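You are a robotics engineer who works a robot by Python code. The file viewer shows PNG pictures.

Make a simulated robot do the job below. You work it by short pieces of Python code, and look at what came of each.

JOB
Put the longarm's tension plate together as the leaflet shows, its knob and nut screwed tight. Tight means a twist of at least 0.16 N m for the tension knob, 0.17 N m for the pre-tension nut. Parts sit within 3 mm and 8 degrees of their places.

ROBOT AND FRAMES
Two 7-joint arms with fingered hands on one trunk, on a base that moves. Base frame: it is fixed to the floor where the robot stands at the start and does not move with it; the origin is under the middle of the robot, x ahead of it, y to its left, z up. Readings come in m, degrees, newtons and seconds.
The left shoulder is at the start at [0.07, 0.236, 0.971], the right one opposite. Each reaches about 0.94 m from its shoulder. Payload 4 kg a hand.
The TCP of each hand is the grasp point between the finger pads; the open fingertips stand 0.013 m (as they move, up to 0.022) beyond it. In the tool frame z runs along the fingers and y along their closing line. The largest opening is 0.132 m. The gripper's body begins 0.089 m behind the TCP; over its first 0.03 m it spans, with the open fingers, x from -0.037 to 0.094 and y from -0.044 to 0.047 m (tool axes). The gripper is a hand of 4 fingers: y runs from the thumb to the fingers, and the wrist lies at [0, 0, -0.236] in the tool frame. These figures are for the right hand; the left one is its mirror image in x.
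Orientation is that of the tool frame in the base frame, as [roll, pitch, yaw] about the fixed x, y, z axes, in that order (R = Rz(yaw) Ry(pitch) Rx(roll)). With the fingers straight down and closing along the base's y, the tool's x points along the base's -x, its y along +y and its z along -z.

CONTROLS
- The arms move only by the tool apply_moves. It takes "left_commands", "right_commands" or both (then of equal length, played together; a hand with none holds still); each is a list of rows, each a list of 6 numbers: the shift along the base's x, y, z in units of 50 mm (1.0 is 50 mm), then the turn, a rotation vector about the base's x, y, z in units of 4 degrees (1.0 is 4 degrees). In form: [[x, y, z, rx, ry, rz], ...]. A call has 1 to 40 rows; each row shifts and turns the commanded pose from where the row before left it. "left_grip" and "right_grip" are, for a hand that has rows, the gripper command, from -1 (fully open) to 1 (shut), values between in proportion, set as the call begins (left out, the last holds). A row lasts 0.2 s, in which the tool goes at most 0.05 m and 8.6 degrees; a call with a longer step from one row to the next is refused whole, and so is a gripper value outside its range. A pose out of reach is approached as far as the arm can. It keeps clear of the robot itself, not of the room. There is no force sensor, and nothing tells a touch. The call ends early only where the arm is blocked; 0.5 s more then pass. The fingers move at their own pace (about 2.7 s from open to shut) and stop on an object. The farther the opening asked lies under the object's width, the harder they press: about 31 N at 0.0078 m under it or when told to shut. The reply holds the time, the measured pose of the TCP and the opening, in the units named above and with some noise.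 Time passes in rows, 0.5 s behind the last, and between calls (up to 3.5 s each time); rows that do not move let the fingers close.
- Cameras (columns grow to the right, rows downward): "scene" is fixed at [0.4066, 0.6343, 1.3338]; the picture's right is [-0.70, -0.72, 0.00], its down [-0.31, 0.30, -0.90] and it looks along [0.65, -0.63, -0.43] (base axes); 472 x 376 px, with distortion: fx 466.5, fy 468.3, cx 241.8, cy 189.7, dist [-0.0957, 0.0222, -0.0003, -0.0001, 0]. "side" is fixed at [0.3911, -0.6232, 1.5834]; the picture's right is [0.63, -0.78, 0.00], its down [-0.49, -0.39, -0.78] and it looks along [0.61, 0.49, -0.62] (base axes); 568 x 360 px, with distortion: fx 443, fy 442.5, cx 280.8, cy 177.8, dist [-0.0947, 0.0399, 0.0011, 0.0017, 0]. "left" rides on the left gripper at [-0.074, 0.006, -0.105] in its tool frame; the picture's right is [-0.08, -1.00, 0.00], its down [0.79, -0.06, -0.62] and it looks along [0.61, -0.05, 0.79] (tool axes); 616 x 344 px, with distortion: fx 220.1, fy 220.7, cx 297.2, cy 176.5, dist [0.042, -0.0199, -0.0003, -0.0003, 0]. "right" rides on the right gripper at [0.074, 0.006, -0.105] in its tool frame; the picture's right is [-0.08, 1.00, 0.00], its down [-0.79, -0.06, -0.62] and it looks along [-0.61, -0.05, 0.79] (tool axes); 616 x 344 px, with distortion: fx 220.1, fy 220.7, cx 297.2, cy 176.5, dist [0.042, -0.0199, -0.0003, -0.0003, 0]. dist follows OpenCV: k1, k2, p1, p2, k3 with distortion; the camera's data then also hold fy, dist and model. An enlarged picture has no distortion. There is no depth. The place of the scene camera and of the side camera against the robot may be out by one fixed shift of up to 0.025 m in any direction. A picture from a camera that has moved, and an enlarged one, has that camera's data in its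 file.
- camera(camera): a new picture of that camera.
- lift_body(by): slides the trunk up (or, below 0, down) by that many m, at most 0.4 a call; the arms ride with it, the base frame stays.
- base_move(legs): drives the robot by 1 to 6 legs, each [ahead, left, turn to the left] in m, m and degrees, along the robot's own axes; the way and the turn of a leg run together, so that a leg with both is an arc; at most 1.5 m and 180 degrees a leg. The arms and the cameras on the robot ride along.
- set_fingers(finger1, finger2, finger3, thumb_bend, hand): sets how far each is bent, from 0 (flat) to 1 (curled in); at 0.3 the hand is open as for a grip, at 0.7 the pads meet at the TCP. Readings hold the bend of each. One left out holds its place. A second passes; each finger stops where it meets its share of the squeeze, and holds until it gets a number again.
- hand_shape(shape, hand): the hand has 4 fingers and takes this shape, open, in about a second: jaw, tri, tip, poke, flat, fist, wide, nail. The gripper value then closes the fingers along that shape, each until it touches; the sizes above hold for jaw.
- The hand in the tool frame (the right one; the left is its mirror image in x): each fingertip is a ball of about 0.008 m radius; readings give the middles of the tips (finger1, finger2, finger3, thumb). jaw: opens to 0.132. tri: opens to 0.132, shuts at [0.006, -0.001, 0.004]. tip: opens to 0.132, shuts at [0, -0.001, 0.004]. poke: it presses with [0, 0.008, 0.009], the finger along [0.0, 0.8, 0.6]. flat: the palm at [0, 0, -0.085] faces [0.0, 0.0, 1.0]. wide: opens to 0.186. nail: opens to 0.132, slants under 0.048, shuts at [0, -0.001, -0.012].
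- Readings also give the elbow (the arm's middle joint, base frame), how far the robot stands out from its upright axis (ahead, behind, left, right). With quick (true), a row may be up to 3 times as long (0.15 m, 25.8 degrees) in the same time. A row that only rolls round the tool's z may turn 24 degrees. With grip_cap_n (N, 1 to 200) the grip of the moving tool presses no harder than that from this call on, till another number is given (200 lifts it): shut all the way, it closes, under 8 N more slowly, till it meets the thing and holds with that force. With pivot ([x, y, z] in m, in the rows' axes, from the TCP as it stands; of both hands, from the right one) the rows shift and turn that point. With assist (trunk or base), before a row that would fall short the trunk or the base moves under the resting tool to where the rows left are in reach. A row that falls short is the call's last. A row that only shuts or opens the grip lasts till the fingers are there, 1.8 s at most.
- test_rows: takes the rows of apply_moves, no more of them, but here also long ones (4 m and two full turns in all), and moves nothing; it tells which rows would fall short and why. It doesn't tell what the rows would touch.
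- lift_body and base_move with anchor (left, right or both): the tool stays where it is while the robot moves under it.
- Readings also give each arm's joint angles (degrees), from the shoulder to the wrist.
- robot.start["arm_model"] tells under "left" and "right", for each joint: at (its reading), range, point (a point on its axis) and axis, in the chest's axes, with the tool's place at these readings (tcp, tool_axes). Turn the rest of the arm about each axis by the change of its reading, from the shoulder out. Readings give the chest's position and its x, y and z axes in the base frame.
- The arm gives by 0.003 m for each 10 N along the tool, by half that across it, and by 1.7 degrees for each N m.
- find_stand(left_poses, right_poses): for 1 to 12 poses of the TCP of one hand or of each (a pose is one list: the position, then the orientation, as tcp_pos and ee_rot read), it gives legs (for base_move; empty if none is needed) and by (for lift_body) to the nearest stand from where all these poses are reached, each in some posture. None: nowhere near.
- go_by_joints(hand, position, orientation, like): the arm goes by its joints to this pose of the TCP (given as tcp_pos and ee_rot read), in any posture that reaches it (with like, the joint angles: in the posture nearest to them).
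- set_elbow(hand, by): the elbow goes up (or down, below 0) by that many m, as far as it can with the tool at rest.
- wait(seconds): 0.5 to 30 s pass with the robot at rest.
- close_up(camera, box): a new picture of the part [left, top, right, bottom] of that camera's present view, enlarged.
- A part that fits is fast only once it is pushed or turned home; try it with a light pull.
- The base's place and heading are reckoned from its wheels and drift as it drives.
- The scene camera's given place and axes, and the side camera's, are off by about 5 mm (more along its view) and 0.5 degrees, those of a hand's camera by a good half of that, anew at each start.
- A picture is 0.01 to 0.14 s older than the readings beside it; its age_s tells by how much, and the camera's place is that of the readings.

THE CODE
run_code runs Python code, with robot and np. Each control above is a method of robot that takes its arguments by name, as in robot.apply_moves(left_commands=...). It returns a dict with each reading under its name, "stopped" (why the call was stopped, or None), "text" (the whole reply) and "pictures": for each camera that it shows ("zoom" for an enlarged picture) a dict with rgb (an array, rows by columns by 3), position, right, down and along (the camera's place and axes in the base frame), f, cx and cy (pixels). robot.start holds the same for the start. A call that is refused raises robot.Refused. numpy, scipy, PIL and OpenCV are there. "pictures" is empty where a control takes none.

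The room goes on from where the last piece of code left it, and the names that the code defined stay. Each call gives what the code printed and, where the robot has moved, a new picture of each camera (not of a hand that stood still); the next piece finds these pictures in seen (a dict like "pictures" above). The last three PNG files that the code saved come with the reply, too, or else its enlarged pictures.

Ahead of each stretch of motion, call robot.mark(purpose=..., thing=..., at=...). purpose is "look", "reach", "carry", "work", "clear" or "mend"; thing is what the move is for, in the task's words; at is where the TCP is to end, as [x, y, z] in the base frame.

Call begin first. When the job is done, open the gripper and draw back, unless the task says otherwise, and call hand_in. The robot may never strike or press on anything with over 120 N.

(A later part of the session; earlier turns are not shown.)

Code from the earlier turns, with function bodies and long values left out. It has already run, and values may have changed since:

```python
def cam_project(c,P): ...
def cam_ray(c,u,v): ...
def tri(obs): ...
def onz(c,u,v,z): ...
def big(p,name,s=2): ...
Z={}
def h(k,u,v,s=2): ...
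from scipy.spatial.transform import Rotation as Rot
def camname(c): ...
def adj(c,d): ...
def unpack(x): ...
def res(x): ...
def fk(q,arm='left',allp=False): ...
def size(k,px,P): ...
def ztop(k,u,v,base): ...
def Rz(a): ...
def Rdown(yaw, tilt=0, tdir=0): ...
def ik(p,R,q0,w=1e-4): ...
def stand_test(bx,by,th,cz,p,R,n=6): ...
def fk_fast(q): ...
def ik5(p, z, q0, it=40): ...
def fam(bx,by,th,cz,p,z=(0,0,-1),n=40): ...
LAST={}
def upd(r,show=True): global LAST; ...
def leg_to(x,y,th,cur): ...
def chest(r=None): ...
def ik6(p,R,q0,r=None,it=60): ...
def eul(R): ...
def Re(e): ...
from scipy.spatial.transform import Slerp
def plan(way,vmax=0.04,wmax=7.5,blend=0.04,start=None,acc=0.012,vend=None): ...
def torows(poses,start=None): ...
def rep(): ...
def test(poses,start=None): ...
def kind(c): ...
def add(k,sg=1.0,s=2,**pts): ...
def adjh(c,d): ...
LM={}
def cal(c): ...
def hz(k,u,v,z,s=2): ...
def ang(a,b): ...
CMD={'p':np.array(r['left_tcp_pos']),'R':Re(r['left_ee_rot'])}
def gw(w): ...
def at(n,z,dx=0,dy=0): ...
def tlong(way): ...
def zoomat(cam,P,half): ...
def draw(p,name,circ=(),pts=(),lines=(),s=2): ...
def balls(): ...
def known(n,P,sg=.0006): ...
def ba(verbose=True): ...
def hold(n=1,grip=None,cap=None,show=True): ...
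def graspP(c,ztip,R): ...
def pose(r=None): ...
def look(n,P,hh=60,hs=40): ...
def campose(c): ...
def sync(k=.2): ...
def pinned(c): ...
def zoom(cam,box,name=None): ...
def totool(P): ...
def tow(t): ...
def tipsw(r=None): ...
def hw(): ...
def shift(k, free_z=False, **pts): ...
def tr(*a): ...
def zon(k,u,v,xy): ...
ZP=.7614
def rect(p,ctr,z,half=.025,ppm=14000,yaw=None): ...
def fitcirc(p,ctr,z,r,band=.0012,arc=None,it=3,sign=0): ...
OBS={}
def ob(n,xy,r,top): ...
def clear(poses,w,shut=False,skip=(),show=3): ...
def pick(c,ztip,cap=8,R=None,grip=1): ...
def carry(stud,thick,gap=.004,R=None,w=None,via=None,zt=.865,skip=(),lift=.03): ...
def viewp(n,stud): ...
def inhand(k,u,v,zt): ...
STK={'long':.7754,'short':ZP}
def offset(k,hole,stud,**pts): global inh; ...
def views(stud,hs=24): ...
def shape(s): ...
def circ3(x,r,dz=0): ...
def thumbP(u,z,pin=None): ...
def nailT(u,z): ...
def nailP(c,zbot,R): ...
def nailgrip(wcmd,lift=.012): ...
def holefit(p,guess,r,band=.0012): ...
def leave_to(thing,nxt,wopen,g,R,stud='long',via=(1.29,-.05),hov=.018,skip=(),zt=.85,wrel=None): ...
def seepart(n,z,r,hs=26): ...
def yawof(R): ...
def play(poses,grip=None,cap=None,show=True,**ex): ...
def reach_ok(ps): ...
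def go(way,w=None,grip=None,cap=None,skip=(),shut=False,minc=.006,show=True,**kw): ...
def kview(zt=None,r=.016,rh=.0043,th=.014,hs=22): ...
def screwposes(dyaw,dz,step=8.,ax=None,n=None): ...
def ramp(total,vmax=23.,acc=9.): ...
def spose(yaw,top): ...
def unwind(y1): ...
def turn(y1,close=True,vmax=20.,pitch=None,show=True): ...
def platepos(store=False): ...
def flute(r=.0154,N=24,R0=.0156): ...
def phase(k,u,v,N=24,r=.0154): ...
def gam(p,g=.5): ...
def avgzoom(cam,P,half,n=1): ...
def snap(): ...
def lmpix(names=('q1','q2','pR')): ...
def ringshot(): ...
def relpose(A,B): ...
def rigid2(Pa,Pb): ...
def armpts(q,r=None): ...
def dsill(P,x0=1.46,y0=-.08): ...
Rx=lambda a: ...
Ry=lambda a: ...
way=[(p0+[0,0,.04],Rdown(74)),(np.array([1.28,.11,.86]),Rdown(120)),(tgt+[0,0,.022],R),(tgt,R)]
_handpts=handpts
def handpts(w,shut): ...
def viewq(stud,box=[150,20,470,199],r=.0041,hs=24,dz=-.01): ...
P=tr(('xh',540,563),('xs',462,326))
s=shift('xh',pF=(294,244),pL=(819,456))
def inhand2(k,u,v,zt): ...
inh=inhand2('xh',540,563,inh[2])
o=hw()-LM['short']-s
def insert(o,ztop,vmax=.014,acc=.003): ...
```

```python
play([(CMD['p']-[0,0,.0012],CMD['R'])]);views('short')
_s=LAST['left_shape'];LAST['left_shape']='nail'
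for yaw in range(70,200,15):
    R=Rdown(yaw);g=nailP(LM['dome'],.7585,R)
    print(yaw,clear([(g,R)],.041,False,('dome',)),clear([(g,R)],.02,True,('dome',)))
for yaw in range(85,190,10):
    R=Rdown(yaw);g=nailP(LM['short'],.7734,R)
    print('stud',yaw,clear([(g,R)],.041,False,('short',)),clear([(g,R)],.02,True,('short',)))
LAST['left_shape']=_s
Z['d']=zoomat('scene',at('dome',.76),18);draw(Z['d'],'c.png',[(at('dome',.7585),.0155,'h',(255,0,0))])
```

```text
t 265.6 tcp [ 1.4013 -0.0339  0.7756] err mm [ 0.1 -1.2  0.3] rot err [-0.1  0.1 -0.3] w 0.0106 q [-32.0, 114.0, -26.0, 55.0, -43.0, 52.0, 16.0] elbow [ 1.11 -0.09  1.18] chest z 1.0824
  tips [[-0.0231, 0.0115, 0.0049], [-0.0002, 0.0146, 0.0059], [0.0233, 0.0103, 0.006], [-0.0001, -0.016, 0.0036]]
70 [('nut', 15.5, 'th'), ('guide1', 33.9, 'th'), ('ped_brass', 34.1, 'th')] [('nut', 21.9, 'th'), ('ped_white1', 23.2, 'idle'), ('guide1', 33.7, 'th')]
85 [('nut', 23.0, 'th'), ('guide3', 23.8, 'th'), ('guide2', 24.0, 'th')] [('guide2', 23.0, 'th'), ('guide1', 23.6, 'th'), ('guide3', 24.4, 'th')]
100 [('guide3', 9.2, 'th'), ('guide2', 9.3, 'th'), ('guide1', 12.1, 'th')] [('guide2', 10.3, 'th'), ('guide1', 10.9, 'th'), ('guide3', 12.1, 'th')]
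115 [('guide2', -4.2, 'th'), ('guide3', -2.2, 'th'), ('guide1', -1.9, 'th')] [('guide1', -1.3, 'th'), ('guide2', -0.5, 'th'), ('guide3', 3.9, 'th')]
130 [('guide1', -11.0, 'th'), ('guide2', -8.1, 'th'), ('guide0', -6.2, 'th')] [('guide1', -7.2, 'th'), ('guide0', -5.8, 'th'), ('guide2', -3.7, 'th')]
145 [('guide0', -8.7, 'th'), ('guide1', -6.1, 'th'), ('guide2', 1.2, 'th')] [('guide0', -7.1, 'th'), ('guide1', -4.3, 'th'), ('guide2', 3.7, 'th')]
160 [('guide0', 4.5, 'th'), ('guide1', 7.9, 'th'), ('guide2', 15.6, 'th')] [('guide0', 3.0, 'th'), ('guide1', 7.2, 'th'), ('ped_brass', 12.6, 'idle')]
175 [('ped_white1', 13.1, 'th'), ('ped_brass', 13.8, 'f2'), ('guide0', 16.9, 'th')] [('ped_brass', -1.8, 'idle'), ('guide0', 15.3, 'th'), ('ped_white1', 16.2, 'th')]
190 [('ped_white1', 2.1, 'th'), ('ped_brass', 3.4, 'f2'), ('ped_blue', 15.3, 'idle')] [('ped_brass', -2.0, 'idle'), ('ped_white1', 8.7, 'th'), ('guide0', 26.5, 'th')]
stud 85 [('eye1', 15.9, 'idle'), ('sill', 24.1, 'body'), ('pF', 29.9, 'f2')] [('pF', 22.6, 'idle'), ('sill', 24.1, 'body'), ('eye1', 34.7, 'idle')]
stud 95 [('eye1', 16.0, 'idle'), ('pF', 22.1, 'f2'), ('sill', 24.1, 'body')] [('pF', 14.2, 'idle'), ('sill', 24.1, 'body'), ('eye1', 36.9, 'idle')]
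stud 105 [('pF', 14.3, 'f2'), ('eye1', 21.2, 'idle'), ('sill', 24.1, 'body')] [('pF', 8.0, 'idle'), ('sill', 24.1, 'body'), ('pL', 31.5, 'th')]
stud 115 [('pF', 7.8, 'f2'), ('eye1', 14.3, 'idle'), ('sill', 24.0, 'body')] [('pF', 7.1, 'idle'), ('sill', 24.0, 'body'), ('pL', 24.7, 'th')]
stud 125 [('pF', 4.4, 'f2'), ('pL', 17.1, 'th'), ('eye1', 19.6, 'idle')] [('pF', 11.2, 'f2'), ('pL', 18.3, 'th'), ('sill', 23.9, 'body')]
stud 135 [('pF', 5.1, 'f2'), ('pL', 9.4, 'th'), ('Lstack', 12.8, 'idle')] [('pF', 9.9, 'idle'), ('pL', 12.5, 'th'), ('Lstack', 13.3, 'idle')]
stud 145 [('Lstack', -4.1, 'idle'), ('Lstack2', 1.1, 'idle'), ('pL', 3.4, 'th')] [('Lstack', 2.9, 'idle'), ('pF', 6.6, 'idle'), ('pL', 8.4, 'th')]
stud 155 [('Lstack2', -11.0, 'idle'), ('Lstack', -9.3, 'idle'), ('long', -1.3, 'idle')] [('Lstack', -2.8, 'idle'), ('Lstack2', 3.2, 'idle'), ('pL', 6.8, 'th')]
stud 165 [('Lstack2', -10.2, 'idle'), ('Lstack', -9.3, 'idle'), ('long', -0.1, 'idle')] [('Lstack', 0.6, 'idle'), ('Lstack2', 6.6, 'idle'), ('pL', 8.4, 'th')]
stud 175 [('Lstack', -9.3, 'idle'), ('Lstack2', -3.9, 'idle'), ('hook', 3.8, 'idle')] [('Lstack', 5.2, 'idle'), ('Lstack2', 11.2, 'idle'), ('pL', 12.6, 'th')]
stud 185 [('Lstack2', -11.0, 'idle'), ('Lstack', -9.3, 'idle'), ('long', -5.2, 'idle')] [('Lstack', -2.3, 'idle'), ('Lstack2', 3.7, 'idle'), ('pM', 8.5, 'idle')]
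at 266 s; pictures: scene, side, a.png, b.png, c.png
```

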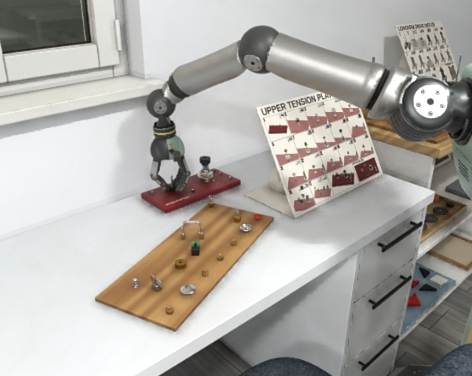

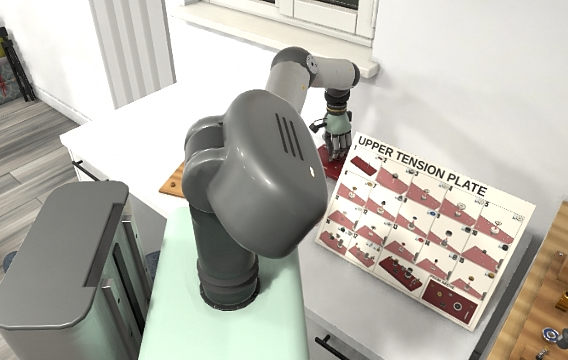

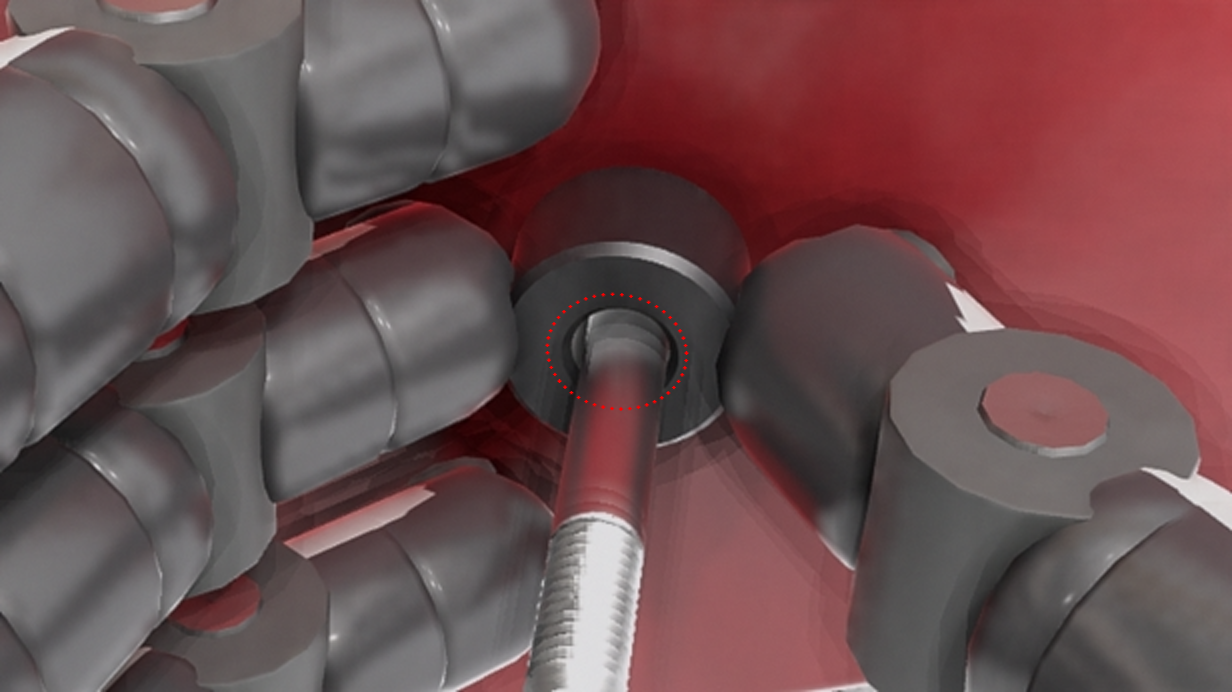

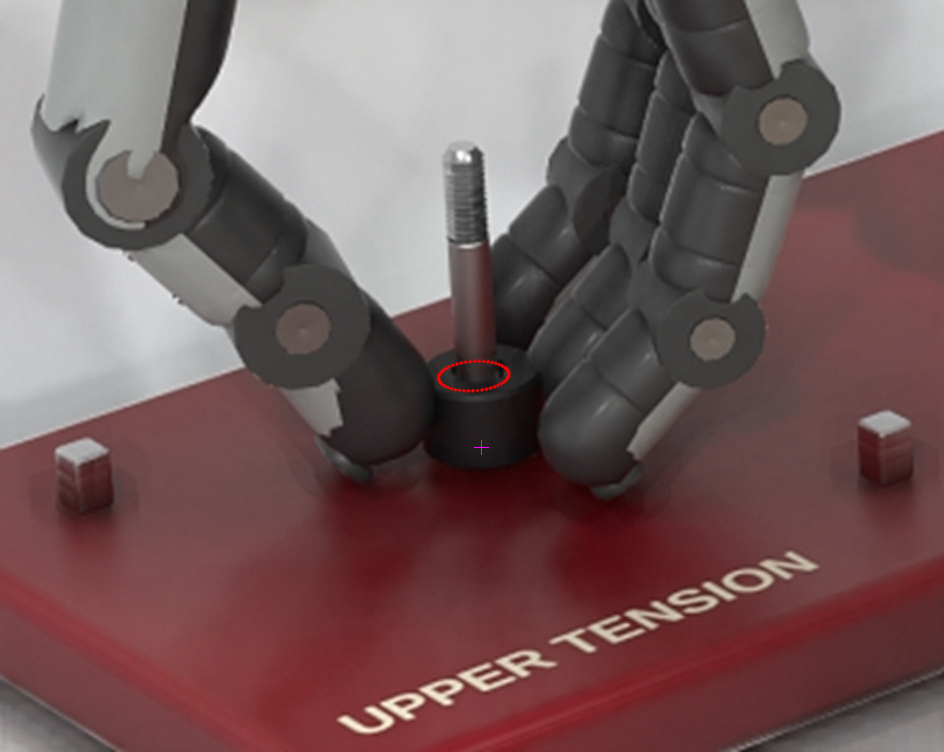

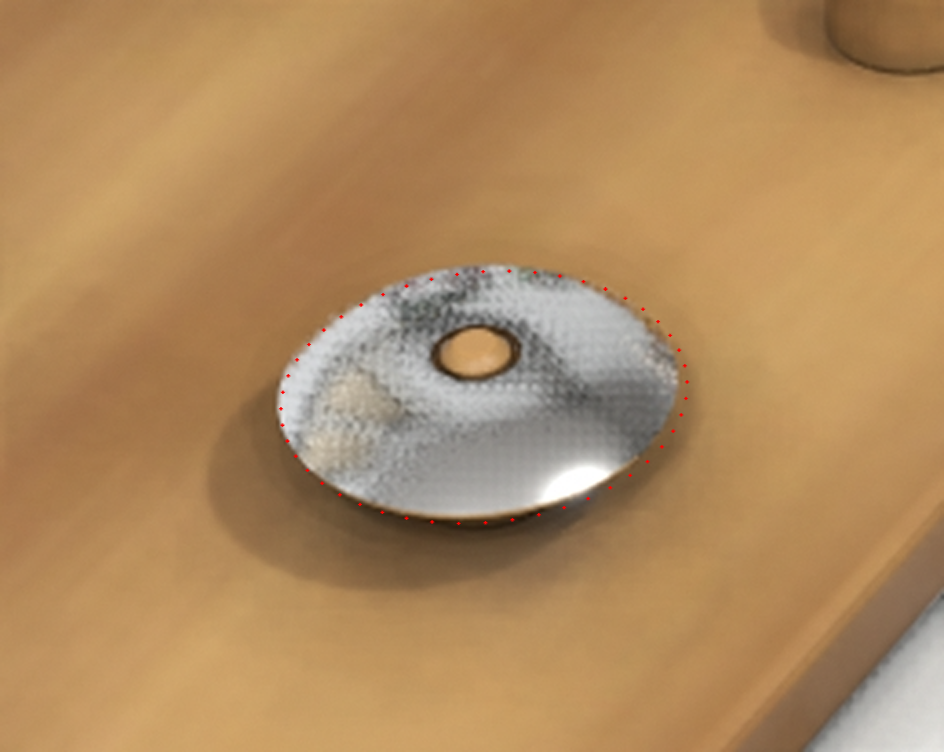

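```python
STK['short']=.7734
robot.mark(purpose='clear',thing='spacer',at=(CMD['p']+[-.04,.02,.07]).tolist())
hold(1,grip=gw(.032),show=False);p0=CMD['p'].copy()
go([(p0+[0,0,.055],Rdown(155)),(p0+[-.05,.04,.075],Rdown(140))],skip=('short',),blend=.025,show=False)
ob('Sstack',LM['short'][:2],.009,.7734)
R=Rdown(86);g=nailP(LM['dome'],.7585,R)
robot.mark(purpose='reach',thing='dome disc',at=g.tolist())
shape('nail')
go([(g+[.03,-.02,.075],Rdown(92)),(g+[0,0,.05],R),(g+[0,0,.016],R)],w=.05,grip=gw(.041),cap=5,skip=('dome',),vmax=.045);sync(.3)
c,r=seepart('dome',.759,.0152,hs=22)
```

```text
rows 7 clear [('pM', 13.7, 'f'), ('pF', 13.9, 'f'), ('pL', 14.8, 'th')]
rows 13 clear [('guide1', 24.6, 'th'), ('guide2', 25.1, 'th'), ('guide3', 25.7, 'th')]
t 273.4 tcp [1.0188 0.2042 0.771 ] err mm [-0.5 -1.9  1. ] rot err [0.1 0.3 0. ] w 0.0398 q [26.0, 140.0, -119.0, 103.0, -7.0, 31.0, -71.0] elbow [0.91 0.02 1.3 ] chest z 1.0805
  tips [[-0.023, 0.1014, -0.0102], [0.0011, 0.0275, -0.0113], [0.0232, 0.1012, -0.0099], [0.0005, -0.0302, -0.0107]]
dome [1.0213 0.2068 0.759 ] dia 29.77 0.6 off [ 0.5  0.8 -4.2]
at 273 s; pictures: scene, left, side, a.png, b.png
```

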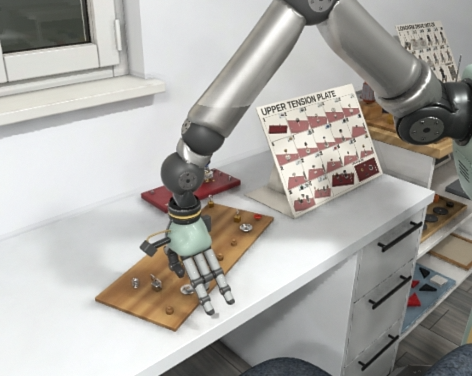

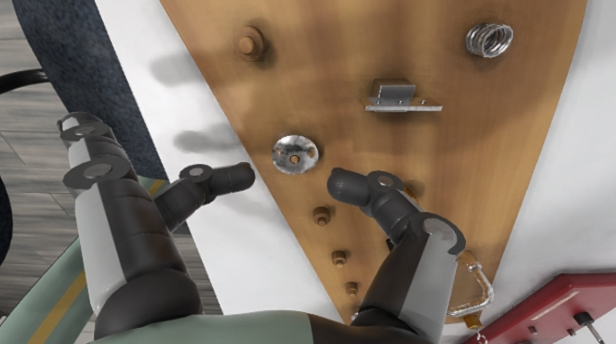

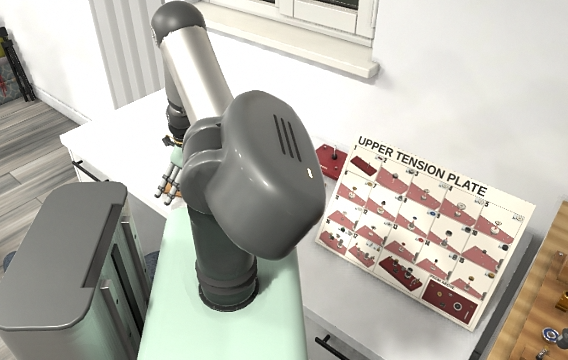

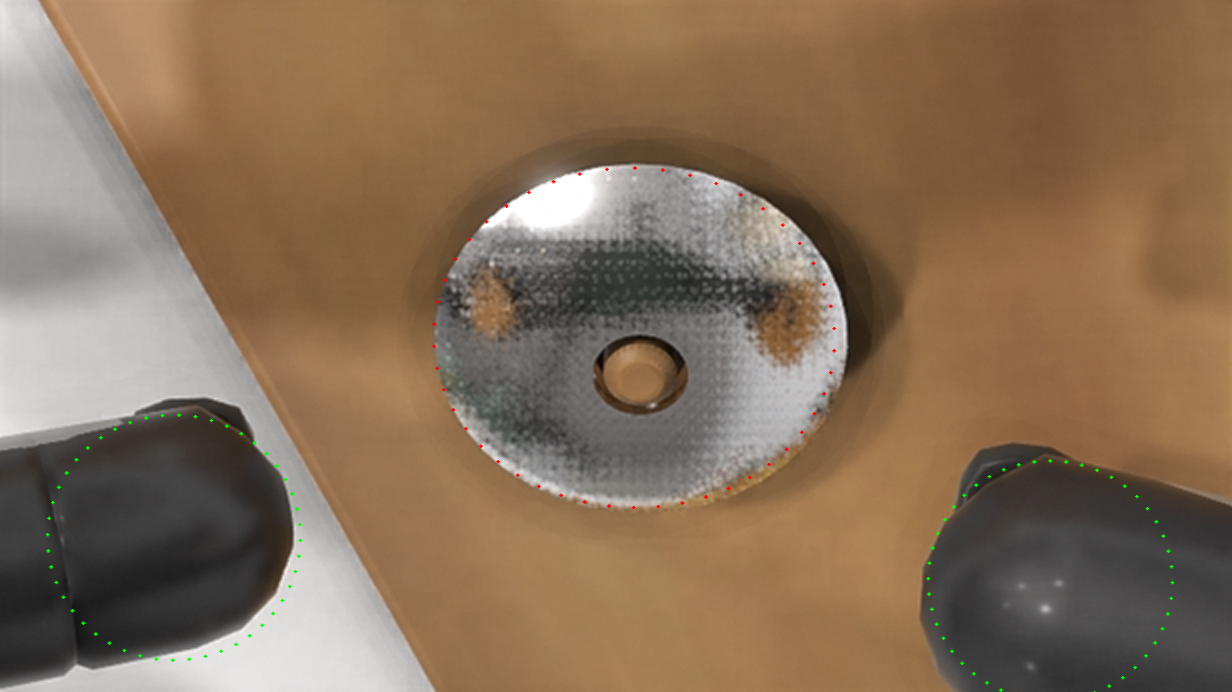

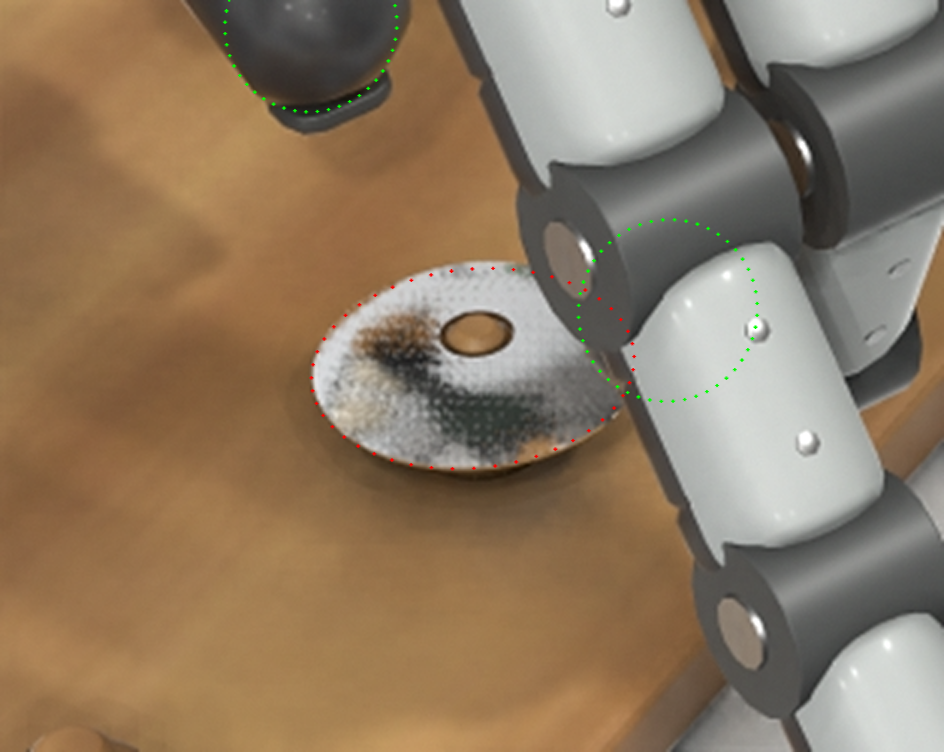

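```python
c=hz('wh',641,374,.7633);P=tr(('wh',641,374),('ws',476,333));print(c,hz('wh',434,335,.759),hz('wh',848,340,.759),hz('wh',641,164,.759),hz('wh',641,510,.759))
LM['dome']=c.copy();R=CMD['R'];g=nailP(c,.7583,R)
ps=plan([(g+[0,0,.006],R),(g,R)],acc=.006);assert reach_ok(ps);play(ps)
robot.mark(purpose='carry',thing='dome disc',at=[1.4014,-.0337,.772])
ok=nailgrip(.016);print(ok);rep()
inh=np.array([.0005,-.002,-.0085])
a,b=look('w',hw(),70,22);cs=[(hw(),.0035,'h',(255,0,0)),(hw()-[0,0,.0043],.0153,'h',(0,255,0))];draw(a,'a.png',cs);draw(b,'b.png',cs)
```

```text
[1.0218 0.2061 0.7619] [0.29 0.29]
[1.02182975 0.20735011 0.7633    ] [1.00646348 0.20776225 0.759     ] [1.03713692 0.20771521 0.759     ] [1.02170749 0.22197136 0.759     ] [1.02187874 0.19163683 0.759     ]
t 274.4 tcp [1.0198 0.2056 0.7544] err mm [-0.5 -1.9  0.6] rot err [0.1 0.2 0. ] w 0.0402 q [28.0, 138.0, -120.0, 102.0, -7.0, 29.0, -71.0] elbow [0.91 0.03 1.29] chest z 1.0805
  tips [[-0.023, 0.1014, -0.0102], [0.0011, 0.0275, -0.0113], [0.0232, 0.1012, -0.0099], [0.0005, -0.0302, -0.0107]]
t 277.6 tcp [1.0192 0.2076 0.7536] err mm [-1.1  0.1 -0.2] rot err [0.1 0.2 0. ] w 0.0214 q [28.0, 138.0, -120.0, 102.0, -7.0, 30.0, -71.0] elbow [0.91 0.03 1.29] chest z 1.0805
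  tips [[-0.0235, 0.0829, 0.0025], [-0.0002, 0.0174, -0.011], [0.0237, 0.082, 0.0023], [-0.0001, -0.0217, -0.013]]
widths 0.0214 0.0213
True
t 278.6 tcp [1.0203 0.2071 0.7651] err mm [-0.  -0.4 -0.7] rot err [0.1 0.2 0. ] w 0.0213 q [26.0, 139.0, -119.0, 102.0, -7.0, 30.0, -71.0] elbow [0.91 0.03 1.29] chest z 1.0805
  tips [[-0.0233, 0.0818, 0.0014], [-0.0002, 0.0174, -0.011], [0.0237, 0.082, 0.0023], [-0.0001, -0.0217, -0.013]]
at 279 s; pictures: scene, left, side, a.png, b.png
```

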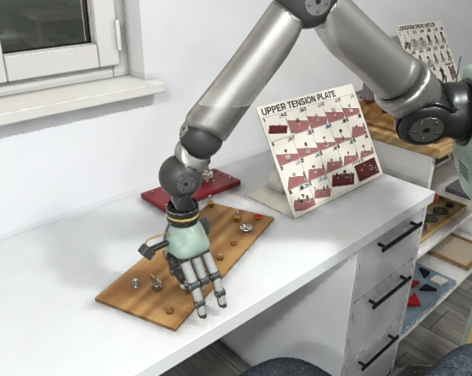

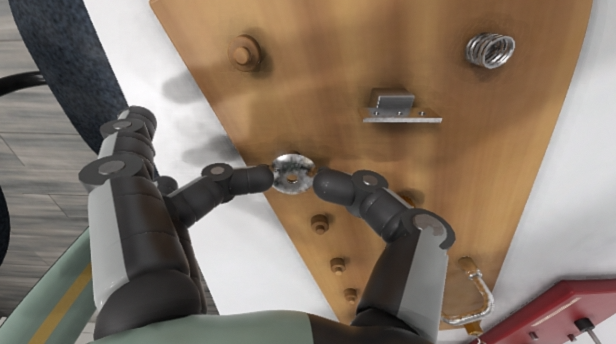

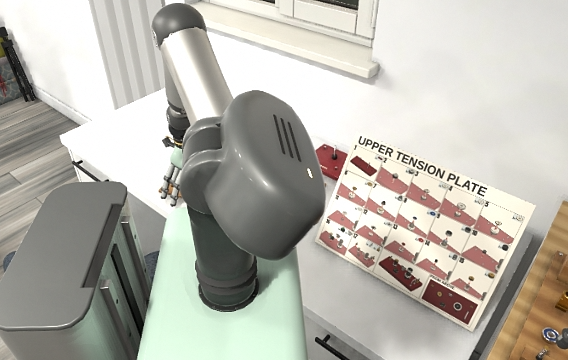

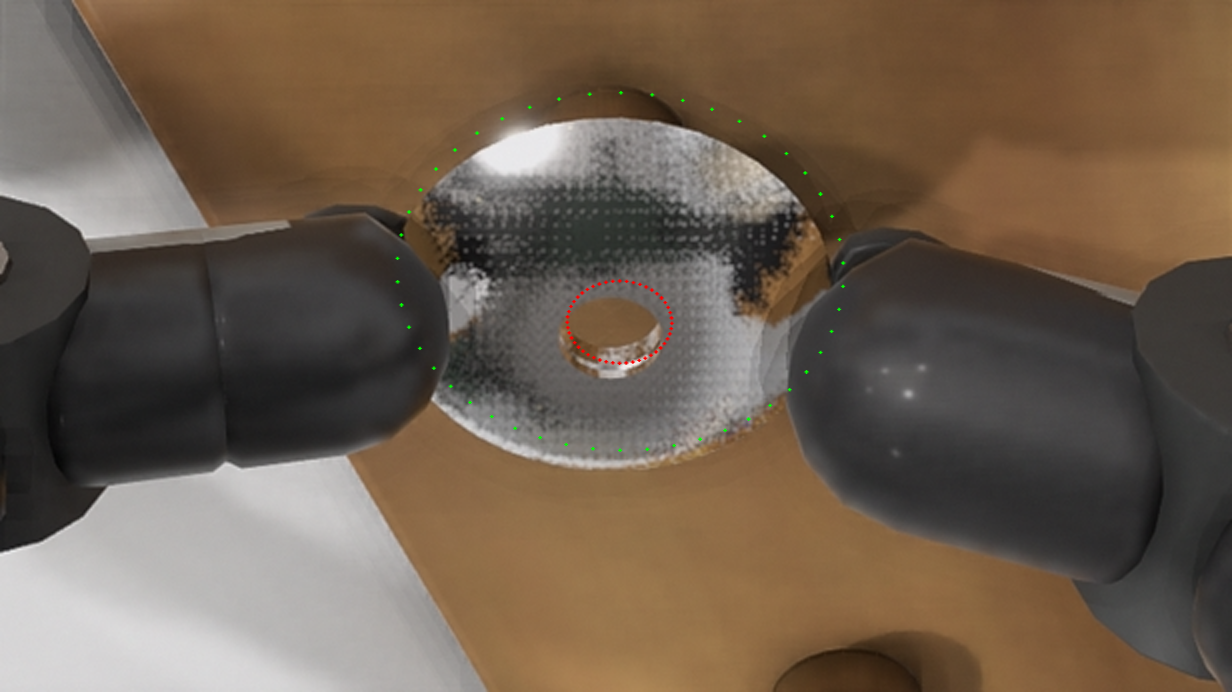

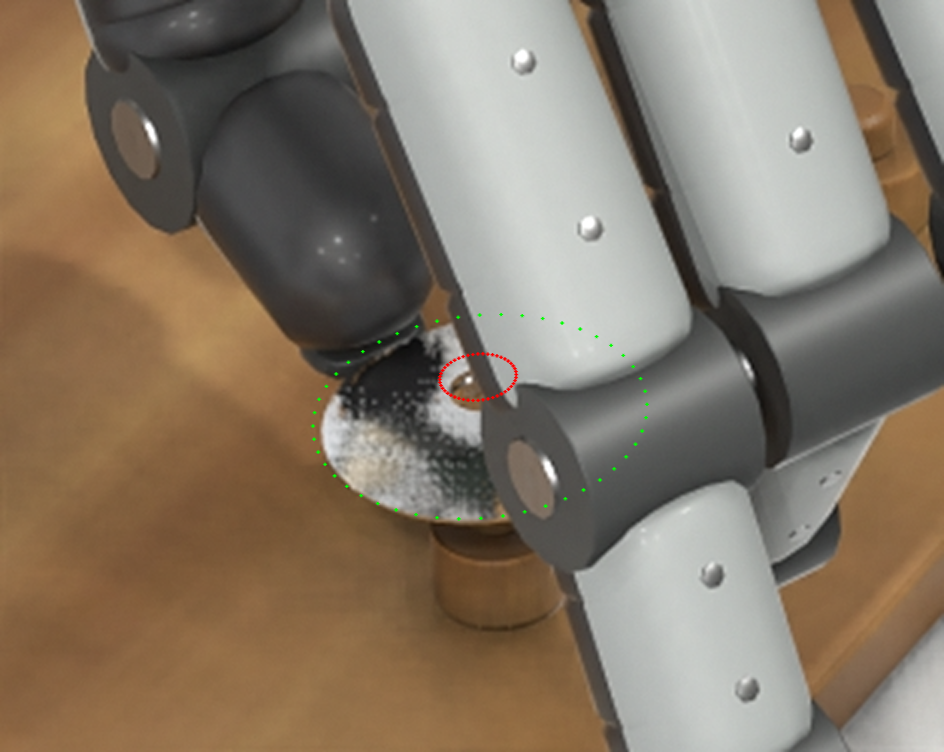

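```python
del OBS['dome'];ob('ped_dome',LM['dome'][:2],.007,.763)
inh=inhand2('wh',611,338,-.0080);print(inh)
def carry2(stud,thick,R,via,gap=.004,lift=.04,skip=(),zt=.85):
    tgt=np.array([*LM[stud][:2],LM[stud][2]+thick+gap])-R@inh;p0=CMD['p'].copy();sl=Slerp([0,1],Rot.from_matrix([CMD['R'],R]))
    way=[(p0+[.004,-.002,lift],sl(.05).as_matrix()),(np.array([*via,zt]),sl(.55).as_matrix()),(tgt+[0,0,.026],R),(tgt,R)]
    go(way,shut=True,skip=skip+(stud,),blend=.04,vmax=.042);sync(.3)
carry2('short',.0045,Rdown(112),(1.22,.08),gap=.003)
viewq('short',r=.0035)
```

```text
[ 0.00228614 -0.00156915 -0.008     ]
rows 16 clear [('ped_dome', 16.1, 'f2'), ('sill', 22.9, 'body'), ('guide1', 23.9, 'th')]
t 282.8 tcp [ 1.3988 -0.0322  0.8073] err mm [-0.3 -0.1 -0.4] rot err [-0.1 -0.2  0. ] w 0.0197 q [-26.0, 122.0, -38.0, 64.0, -32.0, 51.0, -20.0] elbow [ 1.09 -0.09  1.22] chest z 1.0794
  tips [[-0.0233, 0.0818, 0.0014], [0.0001, 0.0167, -0.0113], [0.0237, 0.082, 0.0023], [-0.0001, -0.0217, -0.013]]
at 283 s; pictures: scene, left, side, a.png, b.png
```

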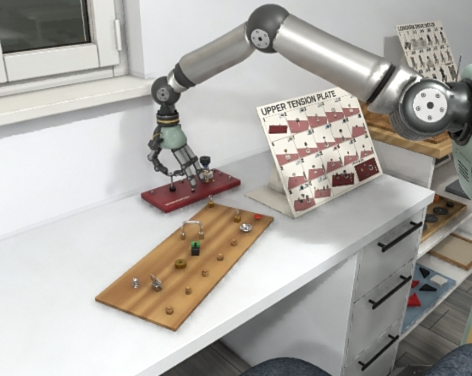

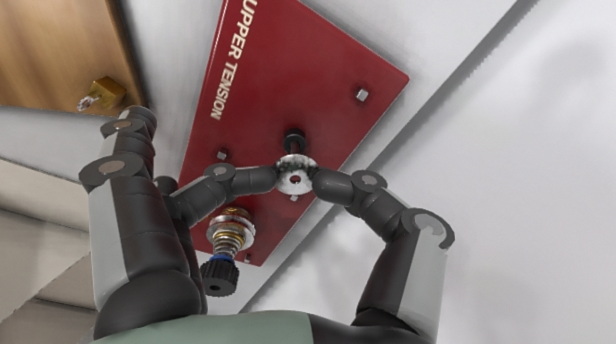

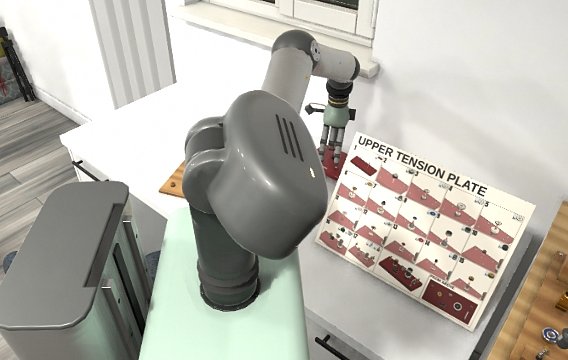

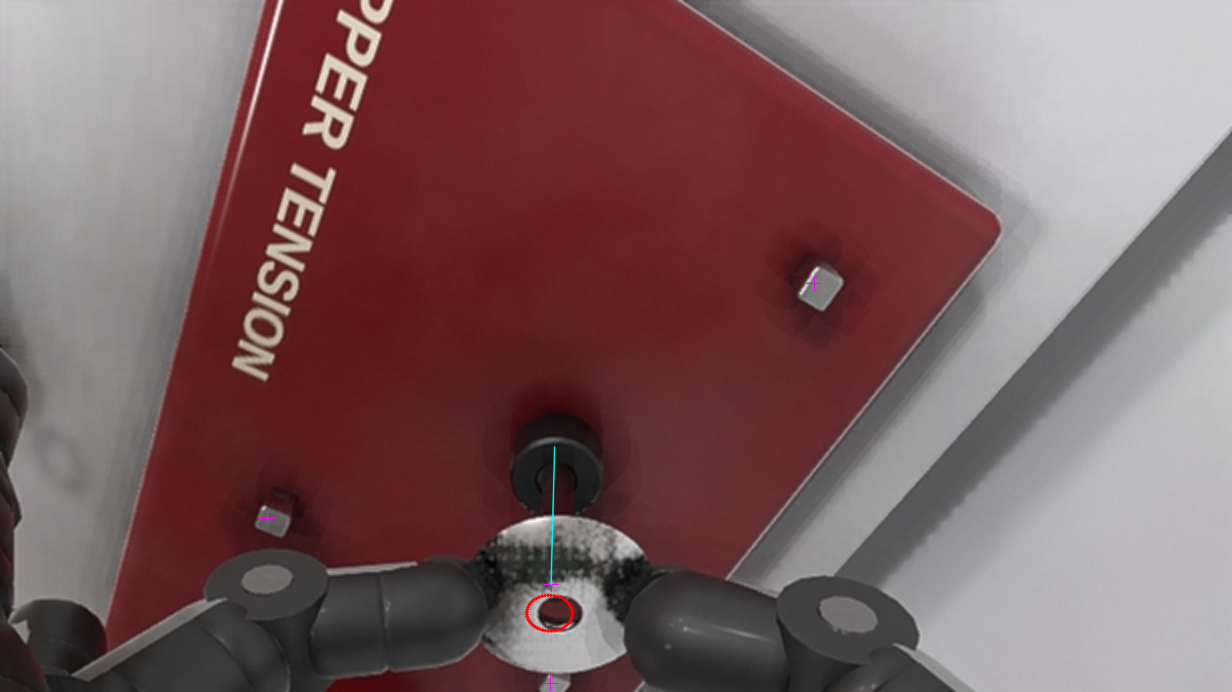

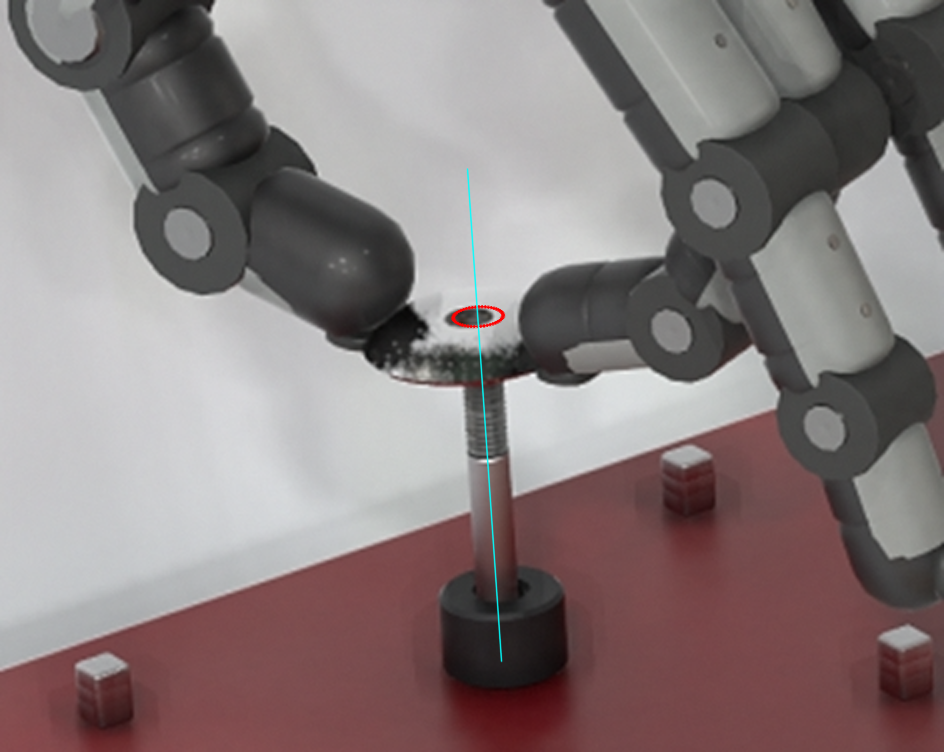

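```python
P=tr(('xh',560,613),('xs',470,318));print(totool(P),(P-LM['short'])*1e3)
s=shift('xh',pF=(272,521),pL=(821,288))
inh=inhand2('xh',560,613,inh[2]);o=hw()-LM['short']-s;print(inh,o*1e3)
Z['y']=zoomat('left',hw(),52);draw(gam(Z['y'],.7),'a.png',[(LM['short']+s,.0025,'h',(255,255,0)),(hw(),.0035,'h',(255,0,0))])
```

```text
[ 1.4031 -0.0336  0.8147] [0.01 0.01]
[ 0.00283282 -0.00326185 -0.00715476] [1.67820314 0.11326953 6.53781537]
shift mm [1.23 0.04 0.45] rms 0.75
[ 0.00216829 -0.0032114  -0.008     ] [0.15599491 0.67486703 6.93062565]
at 283 s; pictures: a.png
```

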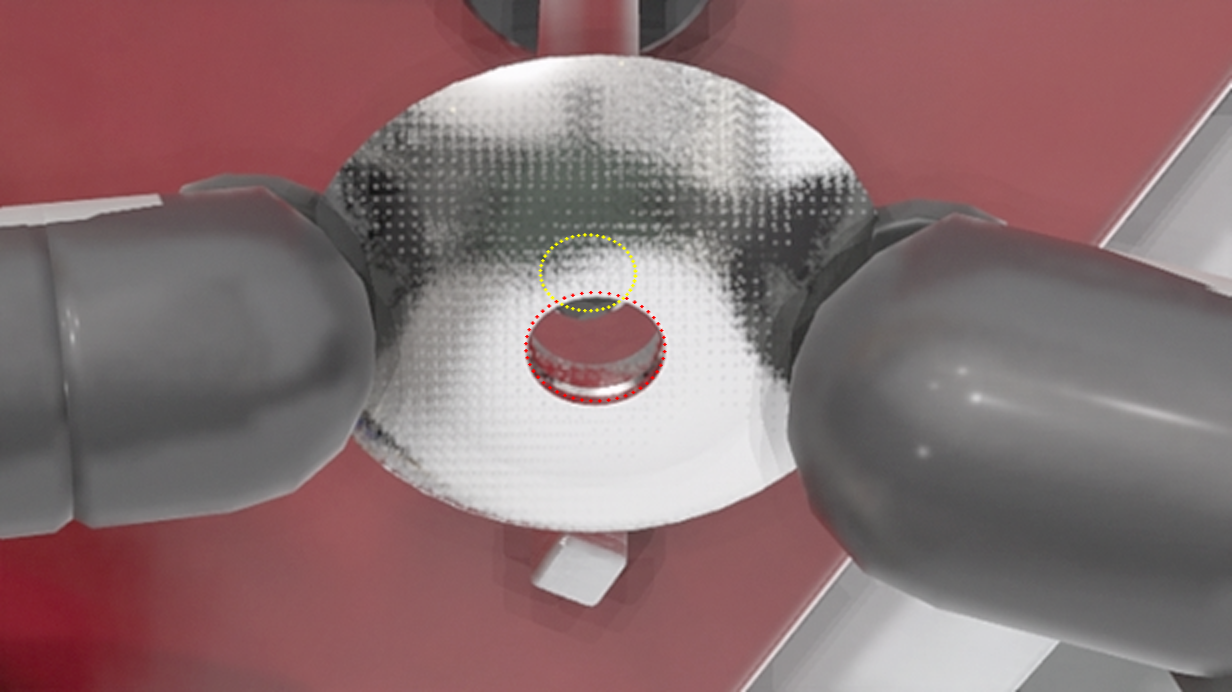

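```python
o=np.array([.0006,.0008])
R=CMD['R'];pe=CMD['p']-[o[0],o[1],0];pe[2]=.7734+.0043+.0007+inh[2];print(clear([(pe,R)],.02,True,('short','Sstack')),clear([(pe,R)],.036,False,('short','Sstack')))
insert(o,.7734+.0043+.0007);views('short')
```

```text
[('pF', 7.7, 'idle'), ('sill', 25.3, 'body'), ('pL', 25.6, 'th')] [('pF', 12.2, 'f2'), ('eye1', 14.3, 'idle'), ('sill', 25.3, 'body')]
t 284.6 tcp [ 1.3994 -0.0333  0.7694] err mm [ 1.  -0.3 -1. ] rot err [-0.1 -0.1  0. ] w 0.0197 q [-30.0, 118.0, -34.0, 63.0, -31.0, 48.0, -19.0] elbow [ 1.11 -0.1   1.19] chest z 1.0794
  tips [[-0.0233, 0.0818, 0.0014], [0.0001, 0.0167, -0.0113], [0.0237, 0.082, 0.0023], [-0.0001, -0.0217, -0.013]]
at 285 s; pictures: scene, left, side, a.png, b.png
```

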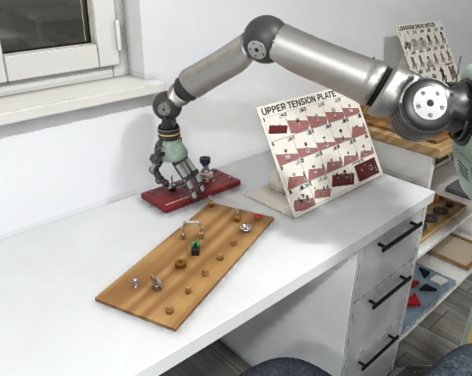

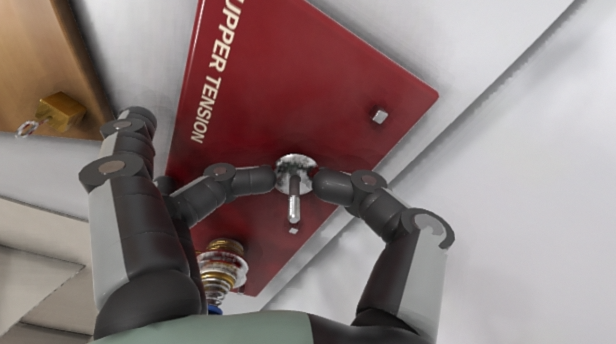

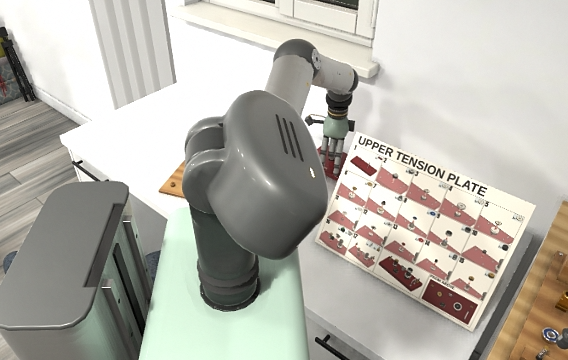

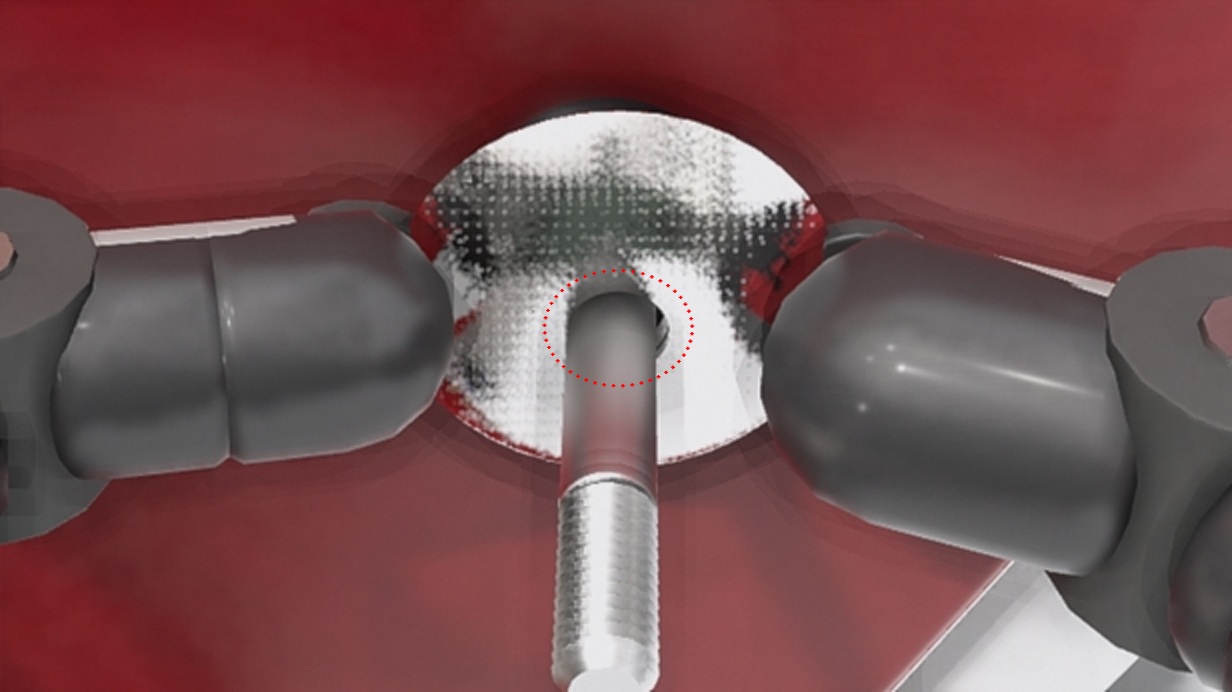

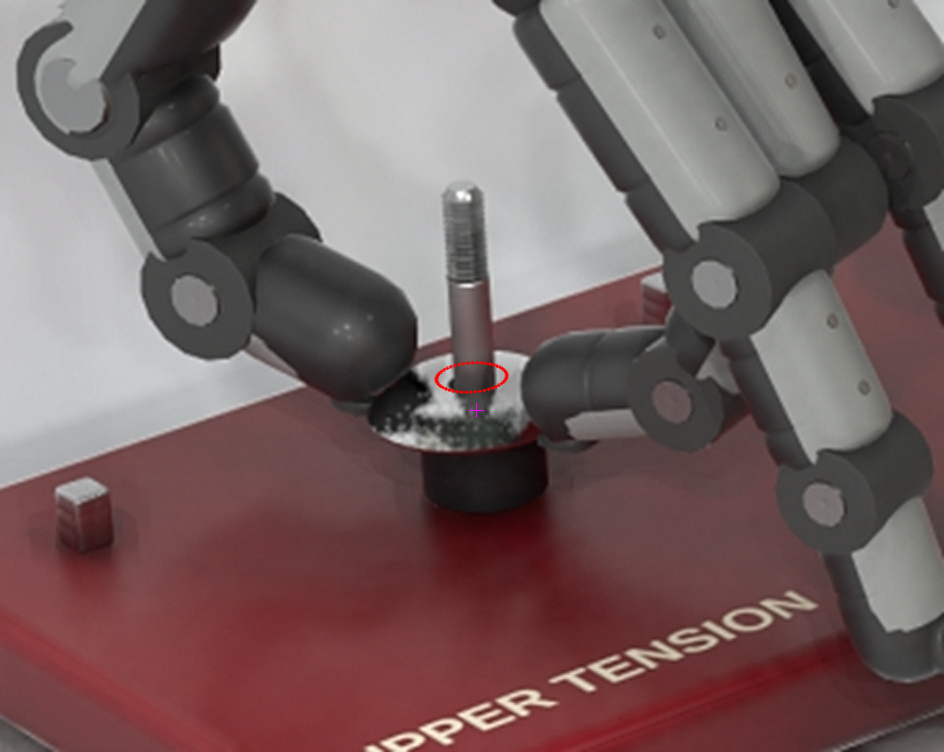

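```python
for n,w in (('cup',.041),('red',.030)):
  for yaw in range(40,220,15):
    R=Rdown(yaw);g=nailP(LM[n],.7585 if n=='red' else .762,R)
    print(n,yaw,clear([(g,R)],w,False,(n,)+(('cup',) if n=='red' else ()),2),clear([(g,R)],w-.02,True,(n,)+(('cup',) if n=='red' else ()),2))
Z['d']=zoomat('scene',at('cup',.76,.01,-.025),26);draw(Z['d'],'c.png',[(at('cup',.763),.0153,'h',(255,0,0)),(at('red',.761),.01,'h',(0,255,0))])
```

```text
cup 40 [('red', 6.5, 'th'), ('eye2', 7.8, 'th')] [('ped_white2', -3.4, 'idle'), ('eye2', 6.0, 'th')]
cup 55 [('eye2', -6.2, 'th'), ('red', 18.8, 'th')] [('eye2', -7.1, 'th'), ('ped_white2', 8.4, 'idle')]
cup 70 [('eye2', -11.7, 'th'), ('red', 31.2, 'th')] [('eye2', -11.7, 'th'), ('ped_white2', 24.6, 'idle')]
cup 85 [('eye2', -6.6, 'th'), ('red', 40.6, 'th')] [('eye2', -7.5, 'th'), ('red', 40.4, 'th')]
cup 100 [('eye2', 7.5, 'th'), ('red', 48.2, 'th')] [('eye2', 5.6, 'th'), ('red', 46.2, 'th')]
cup 115 [('eye2', 19.8, 'th'), ('red', 51.6, 'f2')] [('eye2', 18.5, 'th'), ('red', 48.9, 'f2')]
cup 130 [('eye2', 28.6, 'th'), ('ubar0', 40.2, 'th')] [('eye2', 28.4, 'th'), ('red', 43.0, 'idle')]
cup 145 [('ubar0', 31.4, 'th'), ('red', 35.9, 'f2')] [('red', 27.4, 'idle'), ('eye2', 34.3, 'th')]
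cup 160 [('red', 24.2, 'f2'), ('ped_white2', 26.6, 'th')] [('red', 11.1, 'idle'), ('ped_white2', 27.7, 'th')]
cup 175 [('red', 11.8, 'f2'), ('ped_white2', 13.8, 'th')] [('red', -2.8, 'idle'), ('ped_white2', 17.8, 'th')]
cup 190 [('red', 2.4, 'f2'), ('ped_white2', 3.5, 'th')] [('red', -3.8, 'idle'), ('ped_white2', 10.8, 'th')]
cup 205 [('red', 0.8, 'f2'), ('ped_white2', 1.6, 'th')] [('red', 0.4, 'idle'), ('ped_white2', 9.7, 'th')]
red 40 [('ped_white2', 16.5, 'idle'), ('leaflet', 25.9, 'th')] [('leaflet', 30.5, 'th'), ('eye2', 32.2, 'idle')]
red 55 [('leaflet', 35.9, 'body'), ('ped_white2', 37.3, 'idle')] [('eye2', 35.8, 'th'), ('leaflet', 35.9, 'body')]
red 70 [('eye2', 33.6, 'th'), ('leaflet', 35.6, 'body')] [('eye2', 32.1, 'th'), ('leaflet', 35.6, 'body')]
red 85 [('eye2', 27.3, 'th'), ('leaflet', 35.3, 'body')] [('eye2', 27.3, 'th'), ('leaflet', 35.3, 'body')]
red 100 [('eye2', 19.4, 'th'), ('leaflet', 34.9, 'body')] [('eye2', 17.7, 'th'), ('leaflet', 34.9, 'body')]
red 115 [('eye2', 7.4, 'th'), ('leaflet', 22.9, 'idle')] [('eye2', 5.8, 'th'), ('leaflet', 21.2, 'idle')]
red 130 [('eye2', -6.0, 'th'), ('leaflet', -1.0, 'idle')] [('eye2', -6.3, 'th'), ('leaflet', 6.9, 'idle')]
red 145 [('eye2', -12.5, 'th'), ('leaflet', -11.3, 'idle')] [('eye2', -12.5, 'th'), ('leaflet', -2.7, 'idle')]
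red 160 [('leaflet', -11.7, 'idle'), ('eye2', -9.3, 'th')] [('eye2', -9.1, 'th'), ('leaflet', -7.0, 'idle')]
red 175 [('leaflet', -11.7, 'idle'), ('eye2', 4.2, 'th')] [('leaflet', -5.6, 'idle'), ('eye2', 2.9, 'th')]
red 190 [('leaflet', -11.7, 'idle'), ('eye2', 16.9, 'th')] [('leaflet', -6.7, 'idle'), ('eye2', 14.9, 'th')]
red 205 [('leaflet', -11.7, 'idle'), ('eye2', 25.7, 'th')] [('leaflet', -6.2, 'idle'), ('eye2', 25.5, 'th')]
at 285 s; pictures: c.png
```

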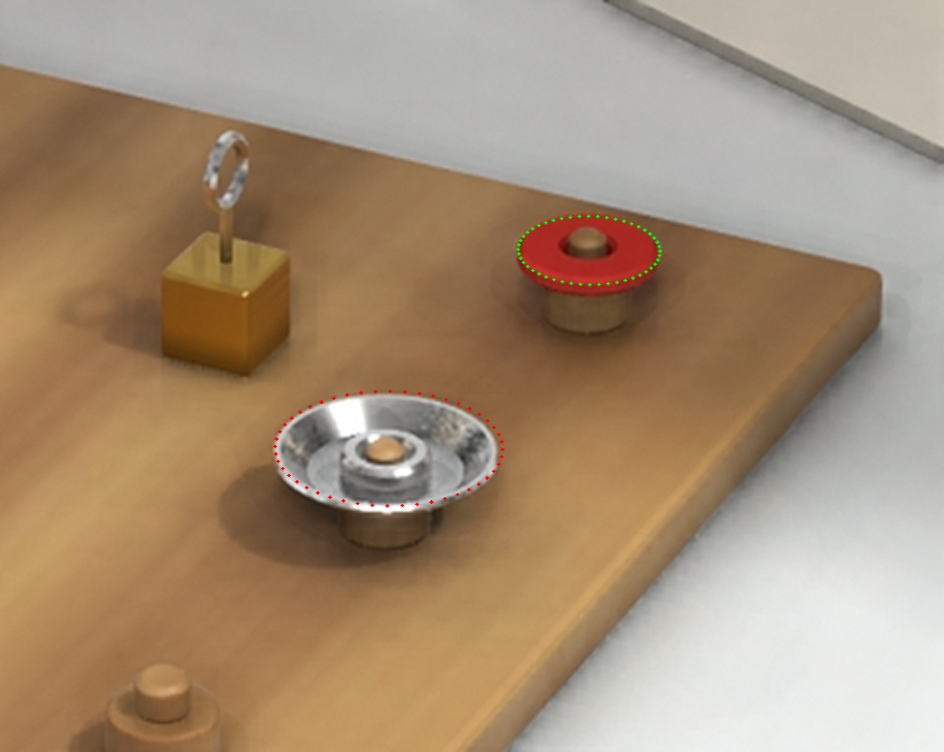

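```python
STK['short']=.7775;ob('Sstack',LM['short'][:2],.0155,.7775)
R=Rdown(128);g=nailP(LM['cup'],.7617,R)
robot.mark(purpose='clear',thing='dome disc',at=(CMD['p']+[0,0,.05]).tolist())
hold(1,grip=gw(.041),show=False);p0=CMD['p'].copy()
robot.mark(purpose='reach',thing='cup disc',at=g.tolist())
way=[(p0+[0,0,.058],CMD['R']),(np.array([1.27,-.03,.845]),Rdown(118)),(g+[0.008,0,.058],R),(g+[0,0,.015],R)]
go(way,w=.041,skip=('cup','short','Sstack'),blend=.035);sync(.3)
c,r=seepart('cup',.7625,.0152,hs=22)
```

```text
rows 13 clear [('eye1', 14.4, 'idle'), ('pF', 17.5, 'f2'), ('sill', 23.7, 'body')]
t 289.7 tcp [ 1.1099 -0.043   0.7732] err mm [-0.  -0.7  1. ] rot err [0.2 0.1 0. ] w 0.0412 q [26.0, 139.0, -77.0, 128.0, -36.0, 14.0, -2.0] elbow [0.92 0.02 1.3 ] chest z 1.082
  tips [[-0.0235, 0.102, -0.0116], [0.0002, 0.0285, -0.0115], [0.0228, 0.1018, -0.0118], [-0.0009, -0.0297, -0.013]]
cup [ 1.1119 -0.0411  0.7625] dia 30.07 0.9666666666666667 off [ 0.8  0.3 -0.6]
at 290 s; pictures: scene, left, side, a.png, b.png
```

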